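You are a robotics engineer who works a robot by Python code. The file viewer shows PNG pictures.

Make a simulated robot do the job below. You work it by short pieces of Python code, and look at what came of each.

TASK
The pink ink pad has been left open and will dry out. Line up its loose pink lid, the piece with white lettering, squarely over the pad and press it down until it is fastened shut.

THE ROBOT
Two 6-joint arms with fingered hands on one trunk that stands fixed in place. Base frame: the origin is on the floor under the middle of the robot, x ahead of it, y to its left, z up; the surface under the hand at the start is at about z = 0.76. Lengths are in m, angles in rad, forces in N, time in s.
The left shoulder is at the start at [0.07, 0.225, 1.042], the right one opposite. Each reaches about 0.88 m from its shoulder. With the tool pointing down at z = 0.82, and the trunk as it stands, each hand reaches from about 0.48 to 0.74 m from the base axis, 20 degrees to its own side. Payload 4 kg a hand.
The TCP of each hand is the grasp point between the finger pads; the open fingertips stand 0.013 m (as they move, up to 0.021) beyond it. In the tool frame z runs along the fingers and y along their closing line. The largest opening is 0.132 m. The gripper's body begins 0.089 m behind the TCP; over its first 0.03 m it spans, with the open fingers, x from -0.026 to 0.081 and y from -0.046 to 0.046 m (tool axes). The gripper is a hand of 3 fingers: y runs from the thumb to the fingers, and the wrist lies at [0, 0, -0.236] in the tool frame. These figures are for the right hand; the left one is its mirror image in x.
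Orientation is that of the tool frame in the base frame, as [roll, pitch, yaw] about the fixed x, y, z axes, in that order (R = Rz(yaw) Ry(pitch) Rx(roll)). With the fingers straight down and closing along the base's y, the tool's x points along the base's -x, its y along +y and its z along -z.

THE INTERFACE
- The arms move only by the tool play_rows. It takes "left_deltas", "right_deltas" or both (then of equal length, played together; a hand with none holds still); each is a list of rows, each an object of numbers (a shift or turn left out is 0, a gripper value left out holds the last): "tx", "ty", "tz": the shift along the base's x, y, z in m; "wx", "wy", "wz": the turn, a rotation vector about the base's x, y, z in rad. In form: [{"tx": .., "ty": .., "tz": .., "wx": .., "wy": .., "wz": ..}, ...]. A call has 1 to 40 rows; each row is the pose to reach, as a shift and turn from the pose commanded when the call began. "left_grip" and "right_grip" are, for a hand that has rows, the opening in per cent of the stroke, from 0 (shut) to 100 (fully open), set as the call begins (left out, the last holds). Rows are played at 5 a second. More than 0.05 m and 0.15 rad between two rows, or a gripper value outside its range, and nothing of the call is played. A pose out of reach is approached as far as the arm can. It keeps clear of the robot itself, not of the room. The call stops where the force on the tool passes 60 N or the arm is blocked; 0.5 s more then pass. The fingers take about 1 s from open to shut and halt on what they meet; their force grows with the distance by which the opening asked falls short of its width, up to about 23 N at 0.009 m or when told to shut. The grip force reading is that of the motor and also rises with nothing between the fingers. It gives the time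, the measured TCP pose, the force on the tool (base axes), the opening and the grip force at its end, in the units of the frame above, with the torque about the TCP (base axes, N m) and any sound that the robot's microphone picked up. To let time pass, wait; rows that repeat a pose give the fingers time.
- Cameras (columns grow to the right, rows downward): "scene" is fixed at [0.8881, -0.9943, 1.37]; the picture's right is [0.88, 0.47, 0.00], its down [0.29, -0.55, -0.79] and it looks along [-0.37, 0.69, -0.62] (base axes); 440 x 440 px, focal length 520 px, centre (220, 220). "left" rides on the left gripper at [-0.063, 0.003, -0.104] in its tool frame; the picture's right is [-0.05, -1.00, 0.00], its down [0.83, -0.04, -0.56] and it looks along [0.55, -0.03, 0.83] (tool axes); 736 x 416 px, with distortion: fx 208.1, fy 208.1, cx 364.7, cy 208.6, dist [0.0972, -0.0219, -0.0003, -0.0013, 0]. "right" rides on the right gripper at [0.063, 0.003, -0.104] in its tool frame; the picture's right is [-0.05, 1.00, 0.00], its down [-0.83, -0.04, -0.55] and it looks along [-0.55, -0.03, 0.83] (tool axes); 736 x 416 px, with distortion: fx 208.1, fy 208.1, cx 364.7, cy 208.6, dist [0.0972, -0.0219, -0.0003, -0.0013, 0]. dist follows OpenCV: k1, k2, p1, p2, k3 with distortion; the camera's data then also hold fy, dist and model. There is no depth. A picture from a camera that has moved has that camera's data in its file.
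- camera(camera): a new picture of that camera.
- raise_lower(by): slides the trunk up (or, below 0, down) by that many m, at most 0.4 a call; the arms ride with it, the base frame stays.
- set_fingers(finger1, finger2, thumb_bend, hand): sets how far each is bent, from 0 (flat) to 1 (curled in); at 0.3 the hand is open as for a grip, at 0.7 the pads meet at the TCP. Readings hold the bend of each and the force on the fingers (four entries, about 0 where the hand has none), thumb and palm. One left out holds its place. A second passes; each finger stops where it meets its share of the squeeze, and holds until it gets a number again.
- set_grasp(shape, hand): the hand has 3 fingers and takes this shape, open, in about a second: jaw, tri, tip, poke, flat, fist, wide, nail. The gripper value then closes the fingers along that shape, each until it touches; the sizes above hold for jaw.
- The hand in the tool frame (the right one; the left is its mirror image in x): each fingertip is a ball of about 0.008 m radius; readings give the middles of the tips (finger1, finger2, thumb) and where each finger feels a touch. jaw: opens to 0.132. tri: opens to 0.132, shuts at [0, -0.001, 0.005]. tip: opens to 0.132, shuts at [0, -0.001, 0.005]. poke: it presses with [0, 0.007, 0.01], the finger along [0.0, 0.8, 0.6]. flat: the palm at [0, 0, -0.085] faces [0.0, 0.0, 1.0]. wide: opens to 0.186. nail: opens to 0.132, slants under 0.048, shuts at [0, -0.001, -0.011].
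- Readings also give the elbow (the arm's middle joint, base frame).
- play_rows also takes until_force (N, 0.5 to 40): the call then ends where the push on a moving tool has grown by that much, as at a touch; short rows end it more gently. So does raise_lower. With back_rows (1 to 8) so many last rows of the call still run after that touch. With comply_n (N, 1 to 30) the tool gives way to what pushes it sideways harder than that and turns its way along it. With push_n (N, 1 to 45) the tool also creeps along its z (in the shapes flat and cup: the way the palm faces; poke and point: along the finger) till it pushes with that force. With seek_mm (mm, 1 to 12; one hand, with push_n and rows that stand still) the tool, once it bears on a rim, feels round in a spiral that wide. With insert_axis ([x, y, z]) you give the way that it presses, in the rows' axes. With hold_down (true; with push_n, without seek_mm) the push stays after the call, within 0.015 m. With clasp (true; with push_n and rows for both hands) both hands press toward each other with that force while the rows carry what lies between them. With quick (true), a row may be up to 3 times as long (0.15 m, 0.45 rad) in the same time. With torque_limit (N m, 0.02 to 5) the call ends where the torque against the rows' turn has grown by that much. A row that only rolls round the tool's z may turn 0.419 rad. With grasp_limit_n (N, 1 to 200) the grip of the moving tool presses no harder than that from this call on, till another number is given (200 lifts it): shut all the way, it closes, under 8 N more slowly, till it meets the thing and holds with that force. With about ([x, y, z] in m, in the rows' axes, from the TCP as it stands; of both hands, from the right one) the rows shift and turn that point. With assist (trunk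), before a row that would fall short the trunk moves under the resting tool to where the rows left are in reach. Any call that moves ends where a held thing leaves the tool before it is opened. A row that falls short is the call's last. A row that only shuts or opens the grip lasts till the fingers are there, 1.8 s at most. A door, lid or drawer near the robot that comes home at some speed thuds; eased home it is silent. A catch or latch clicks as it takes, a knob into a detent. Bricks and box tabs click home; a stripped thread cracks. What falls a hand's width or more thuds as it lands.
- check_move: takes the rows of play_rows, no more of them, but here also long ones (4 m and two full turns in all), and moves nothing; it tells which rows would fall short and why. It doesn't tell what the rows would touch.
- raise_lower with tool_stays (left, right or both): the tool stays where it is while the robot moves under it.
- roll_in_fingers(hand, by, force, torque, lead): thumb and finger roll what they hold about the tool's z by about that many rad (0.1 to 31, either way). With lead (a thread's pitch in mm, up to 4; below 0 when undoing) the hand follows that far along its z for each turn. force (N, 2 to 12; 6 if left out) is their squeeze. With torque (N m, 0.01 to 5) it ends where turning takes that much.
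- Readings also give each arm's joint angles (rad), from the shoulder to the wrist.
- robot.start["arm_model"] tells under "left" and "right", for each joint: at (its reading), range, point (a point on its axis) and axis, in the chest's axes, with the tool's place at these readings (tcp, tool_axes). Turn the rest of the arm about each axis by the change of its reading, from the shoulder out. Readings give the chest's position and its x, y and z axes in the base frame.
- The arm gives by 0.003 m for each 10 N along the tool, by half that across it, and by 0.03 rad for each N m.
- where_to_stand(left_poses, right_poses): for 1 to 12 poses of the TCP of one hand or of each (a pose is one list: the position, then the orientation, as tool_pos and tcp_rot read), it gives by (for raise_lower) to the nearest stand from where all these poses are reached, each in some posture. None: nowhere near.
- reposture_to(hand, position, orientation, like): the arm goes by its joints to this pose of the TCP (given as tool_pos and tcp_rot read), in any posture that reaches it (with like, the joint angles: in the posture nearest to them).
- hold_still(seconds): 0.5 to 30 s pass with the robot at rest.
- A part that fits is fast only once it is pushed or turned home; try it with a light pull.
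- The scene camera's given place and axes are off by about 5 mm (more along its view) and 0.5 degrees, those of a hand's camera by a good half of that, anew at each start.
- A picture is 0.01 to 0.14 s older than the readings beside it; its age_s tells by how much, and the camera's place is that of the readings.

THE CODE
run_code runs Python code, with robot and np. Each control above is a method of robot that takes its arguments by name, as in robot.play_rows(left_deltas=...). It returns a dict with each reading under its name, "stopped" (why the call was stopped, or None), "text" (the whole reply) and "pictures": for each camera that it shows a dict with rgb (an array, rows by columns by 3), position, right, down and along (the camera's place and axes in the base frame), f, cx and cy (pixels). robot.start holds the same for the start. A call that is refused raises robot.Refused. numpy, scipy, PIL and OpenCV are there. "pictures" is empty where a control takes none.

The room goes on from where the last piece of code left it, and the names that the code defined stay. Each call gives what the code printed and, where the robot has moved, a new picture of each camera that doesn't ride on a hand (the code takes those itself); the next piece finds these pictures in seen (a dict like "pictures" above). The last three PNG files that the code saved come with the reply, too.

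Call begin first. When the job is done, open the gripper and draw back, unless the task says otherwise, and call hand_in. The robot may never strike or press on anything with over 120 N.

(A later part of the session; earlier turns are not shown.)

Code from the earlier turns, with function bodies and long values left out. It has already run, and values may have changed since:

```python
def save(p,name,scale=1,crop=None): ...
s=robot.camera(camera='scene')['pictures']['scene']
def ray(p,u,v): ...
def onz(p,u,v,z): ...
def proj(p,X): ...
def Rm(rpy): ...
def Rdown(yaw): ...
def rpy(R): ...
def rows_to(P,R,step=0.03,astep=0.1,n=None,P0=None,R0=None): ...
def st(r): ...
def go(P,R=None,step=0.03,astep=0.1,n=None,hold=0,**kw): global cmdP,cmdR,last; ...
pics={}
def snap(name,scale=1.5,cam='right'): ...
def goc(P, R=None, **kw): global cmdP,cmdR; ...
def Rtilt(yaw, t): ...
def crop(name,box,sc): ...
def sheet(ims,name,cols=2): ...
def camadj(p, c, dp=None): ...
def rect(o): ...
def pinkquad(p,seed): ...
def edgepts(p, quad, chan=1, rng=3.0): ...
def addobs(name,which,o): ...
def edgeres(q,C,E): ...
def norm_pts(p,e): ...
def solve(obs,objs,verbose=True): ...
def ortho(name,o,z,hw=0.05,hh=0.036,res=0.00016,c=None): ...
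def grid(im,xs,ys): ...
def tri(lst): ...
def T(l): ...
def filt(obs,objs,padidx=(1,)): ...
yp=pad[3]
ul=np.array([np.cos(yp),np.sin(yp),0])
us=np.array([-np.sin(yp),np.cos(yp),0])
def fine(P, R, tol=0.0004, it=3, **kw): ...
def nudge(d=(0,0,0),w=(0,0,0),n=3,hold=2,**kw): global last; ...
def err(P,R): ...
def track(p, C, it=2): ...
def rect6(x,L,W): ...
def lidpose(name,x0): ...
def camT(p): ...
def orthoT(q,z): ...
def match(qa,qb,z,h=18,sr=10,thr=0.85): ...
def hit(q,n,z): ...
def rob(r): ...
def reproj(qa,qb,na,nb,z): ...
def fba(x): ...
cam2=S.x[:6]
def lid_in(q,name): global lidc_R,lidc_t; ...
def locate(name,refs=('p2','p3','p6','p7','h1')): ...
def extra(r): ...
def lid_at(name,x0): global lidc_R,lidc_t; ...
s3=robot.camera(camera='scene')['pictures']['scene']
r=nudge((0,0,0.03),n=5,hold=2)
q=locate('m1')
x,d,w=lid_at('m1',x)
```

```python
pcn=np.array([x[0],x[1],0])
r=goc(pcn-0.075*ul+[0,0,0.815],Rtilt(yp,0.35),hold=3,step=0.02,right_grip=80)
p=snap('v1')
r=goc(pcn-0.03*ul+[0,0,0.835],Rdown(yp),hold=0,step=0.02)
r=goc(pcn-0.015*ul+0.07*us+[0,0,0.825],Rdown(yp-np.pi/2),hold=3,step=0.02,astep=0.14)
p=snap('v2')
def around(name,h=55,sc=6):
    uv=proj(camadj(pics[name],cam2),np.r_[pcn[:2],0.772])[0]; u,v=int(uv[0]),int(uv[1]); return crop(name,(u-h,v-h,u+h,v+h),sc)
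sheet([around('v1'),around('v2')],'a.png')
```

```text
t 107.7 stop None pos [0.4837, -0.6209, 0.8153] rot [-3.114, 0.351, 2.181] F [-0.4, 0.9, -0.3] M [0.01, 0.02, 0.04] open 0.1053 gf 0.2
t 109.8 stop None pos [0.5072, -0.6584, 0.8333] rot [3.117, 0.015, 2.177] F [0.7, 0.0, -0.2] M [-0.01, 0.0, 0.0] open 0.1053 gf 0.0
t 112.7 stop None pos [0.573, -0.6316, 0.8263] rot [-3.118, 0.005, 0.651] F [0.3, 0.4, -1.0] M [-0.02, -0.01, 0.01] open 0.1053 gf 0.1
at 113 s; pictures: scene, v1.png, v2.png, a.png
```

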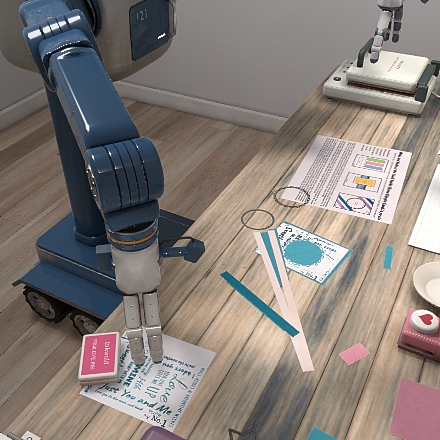

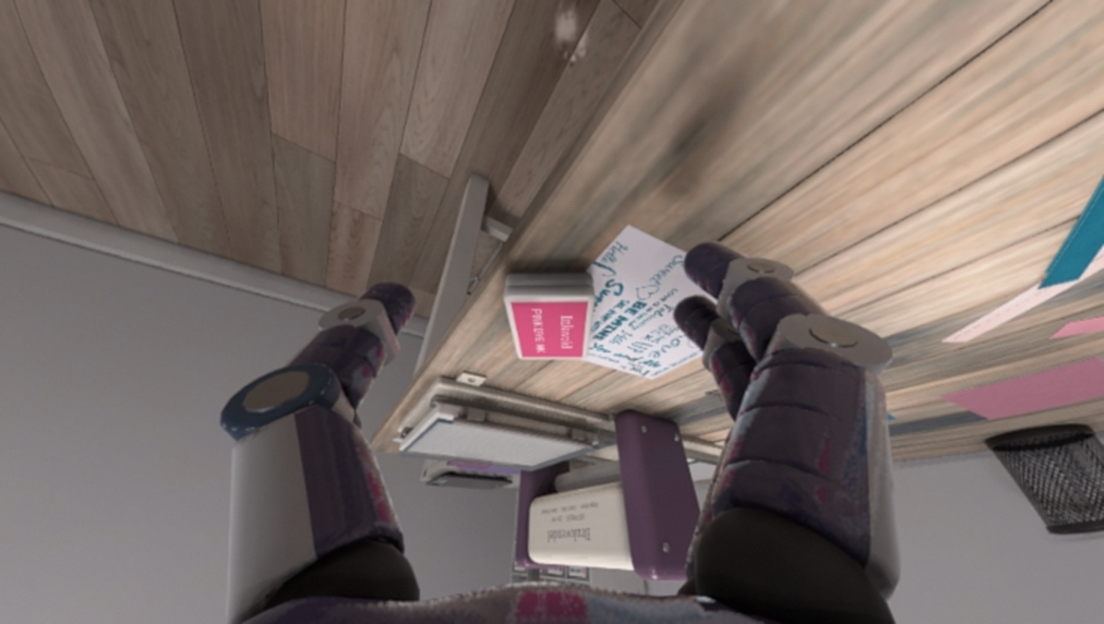

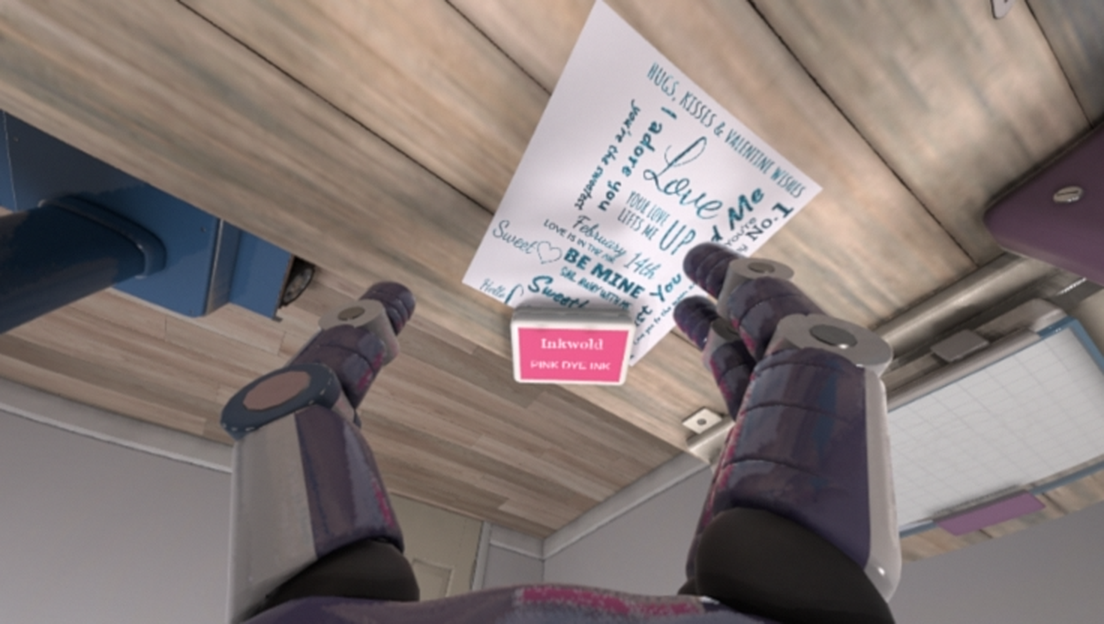

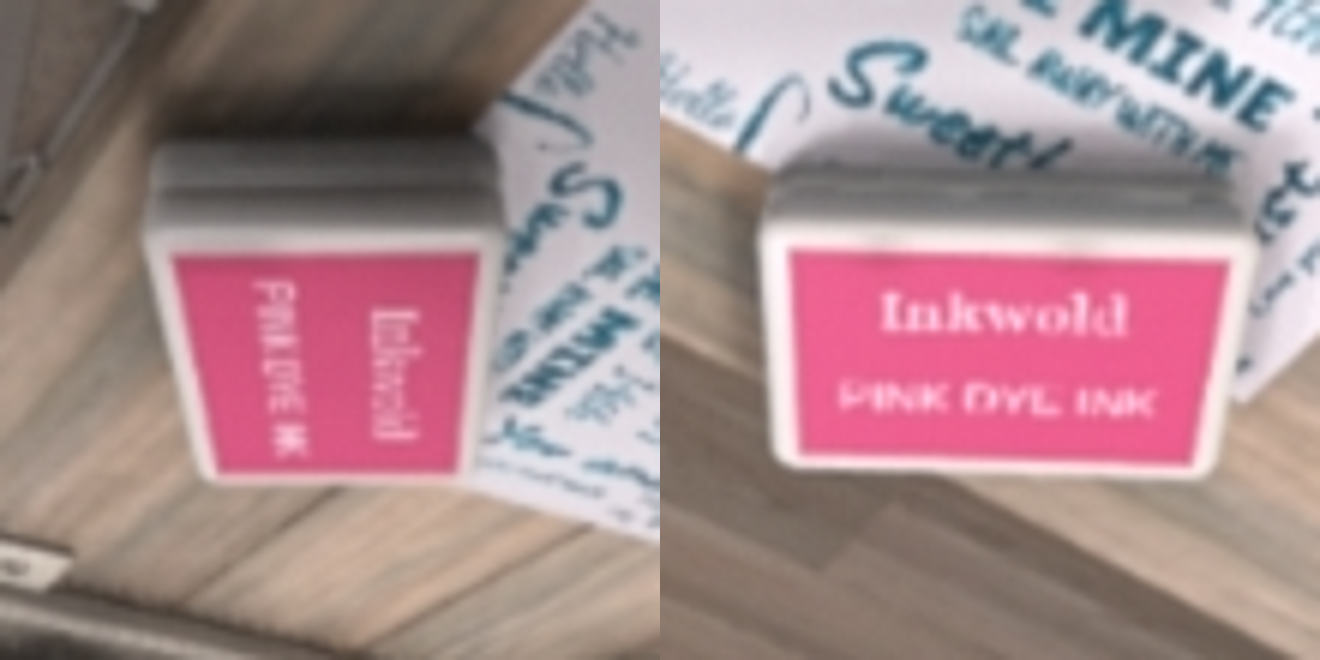

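```python
r=goc([0.54,-0.57,0.90],Rdown(yp-np.pi/2+0.3),step=0.025,right_grip=100)
r=goc([0.55,-0.42,0.94],Rdown(-1.2),step=0.025,astep=0.12)
r=goc([0.58,-0.30,0.94],Rdown(-0.3),step=0.025,astep=0.12,hold=2); extra(r)
r=robot.hold_still(seconds=2); extra(r)
pics['s8']=robot.camera(camera='scene')['pictures']['scene']
sheet([crop('s0',(0,120,440,440),1.6),crop('s8',(0,120,440,440),1.6)],'a.png')
crop('s8',(65,320,145,395),9).save('b.png')
```

```text
t 114.3 stop None pos [0.5367, -0.5689, 0.9016] rot [3.114, 0.0, 0.907] F [0.4, -0.3, 0.8] M [0.02, 0.01, -0.02] open 0.1319 gf 0.1
t 116.9 stop None pos [0.5538, -0.4189, 0.9385] rot [3.138, -0.001, 1.946] F [1.8, 0.3, -0.2] M [0.0, -0.01, 0.02] open 0.1319 gf 0.1
t 119.3 stop None pos [0.5764, -0.302, 0.9395] rot [-3.139, -0.006, 2.842] F [0.9, 1.2, 0.2] M [-0.01, -0.03, 0.02] open 0.1319 gf 0.1
    right_mean force: [0.01, 0.28, 0.22]
    right_finger forces: [0.1, 0.0, 0.1, 0.1, 0.0, 0.0]
    right_mean force: [0.14, 0.29, 0.01]
    right_finger forces: [0.0, 0.0, 0.1, 0.0, 0.0, 0.1]
at 121 s; pictures: scene, a.png, b.png
```

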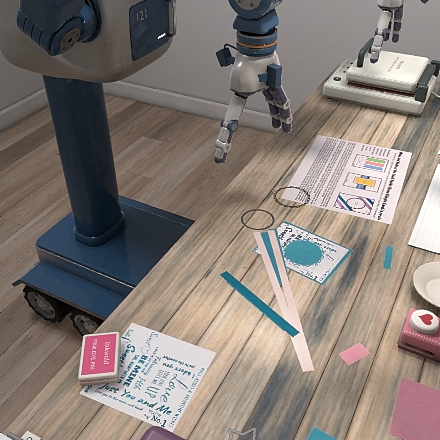

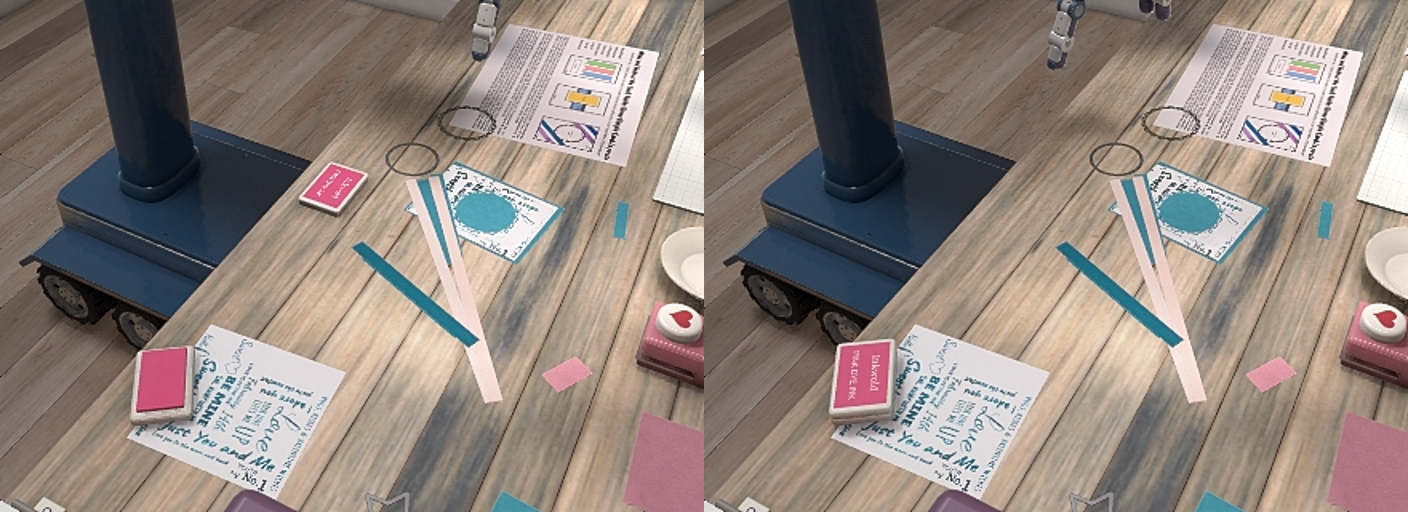

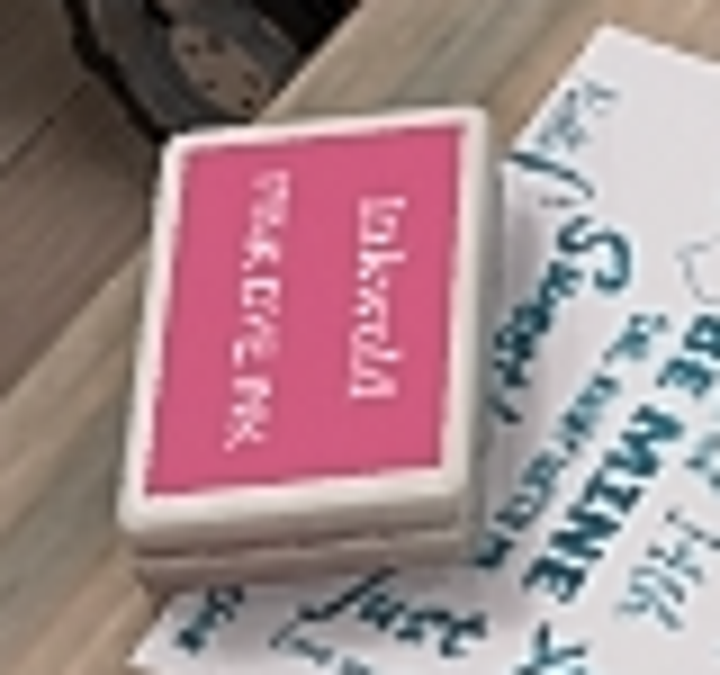

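Request:
hand_in()

```text
Handed in.
```

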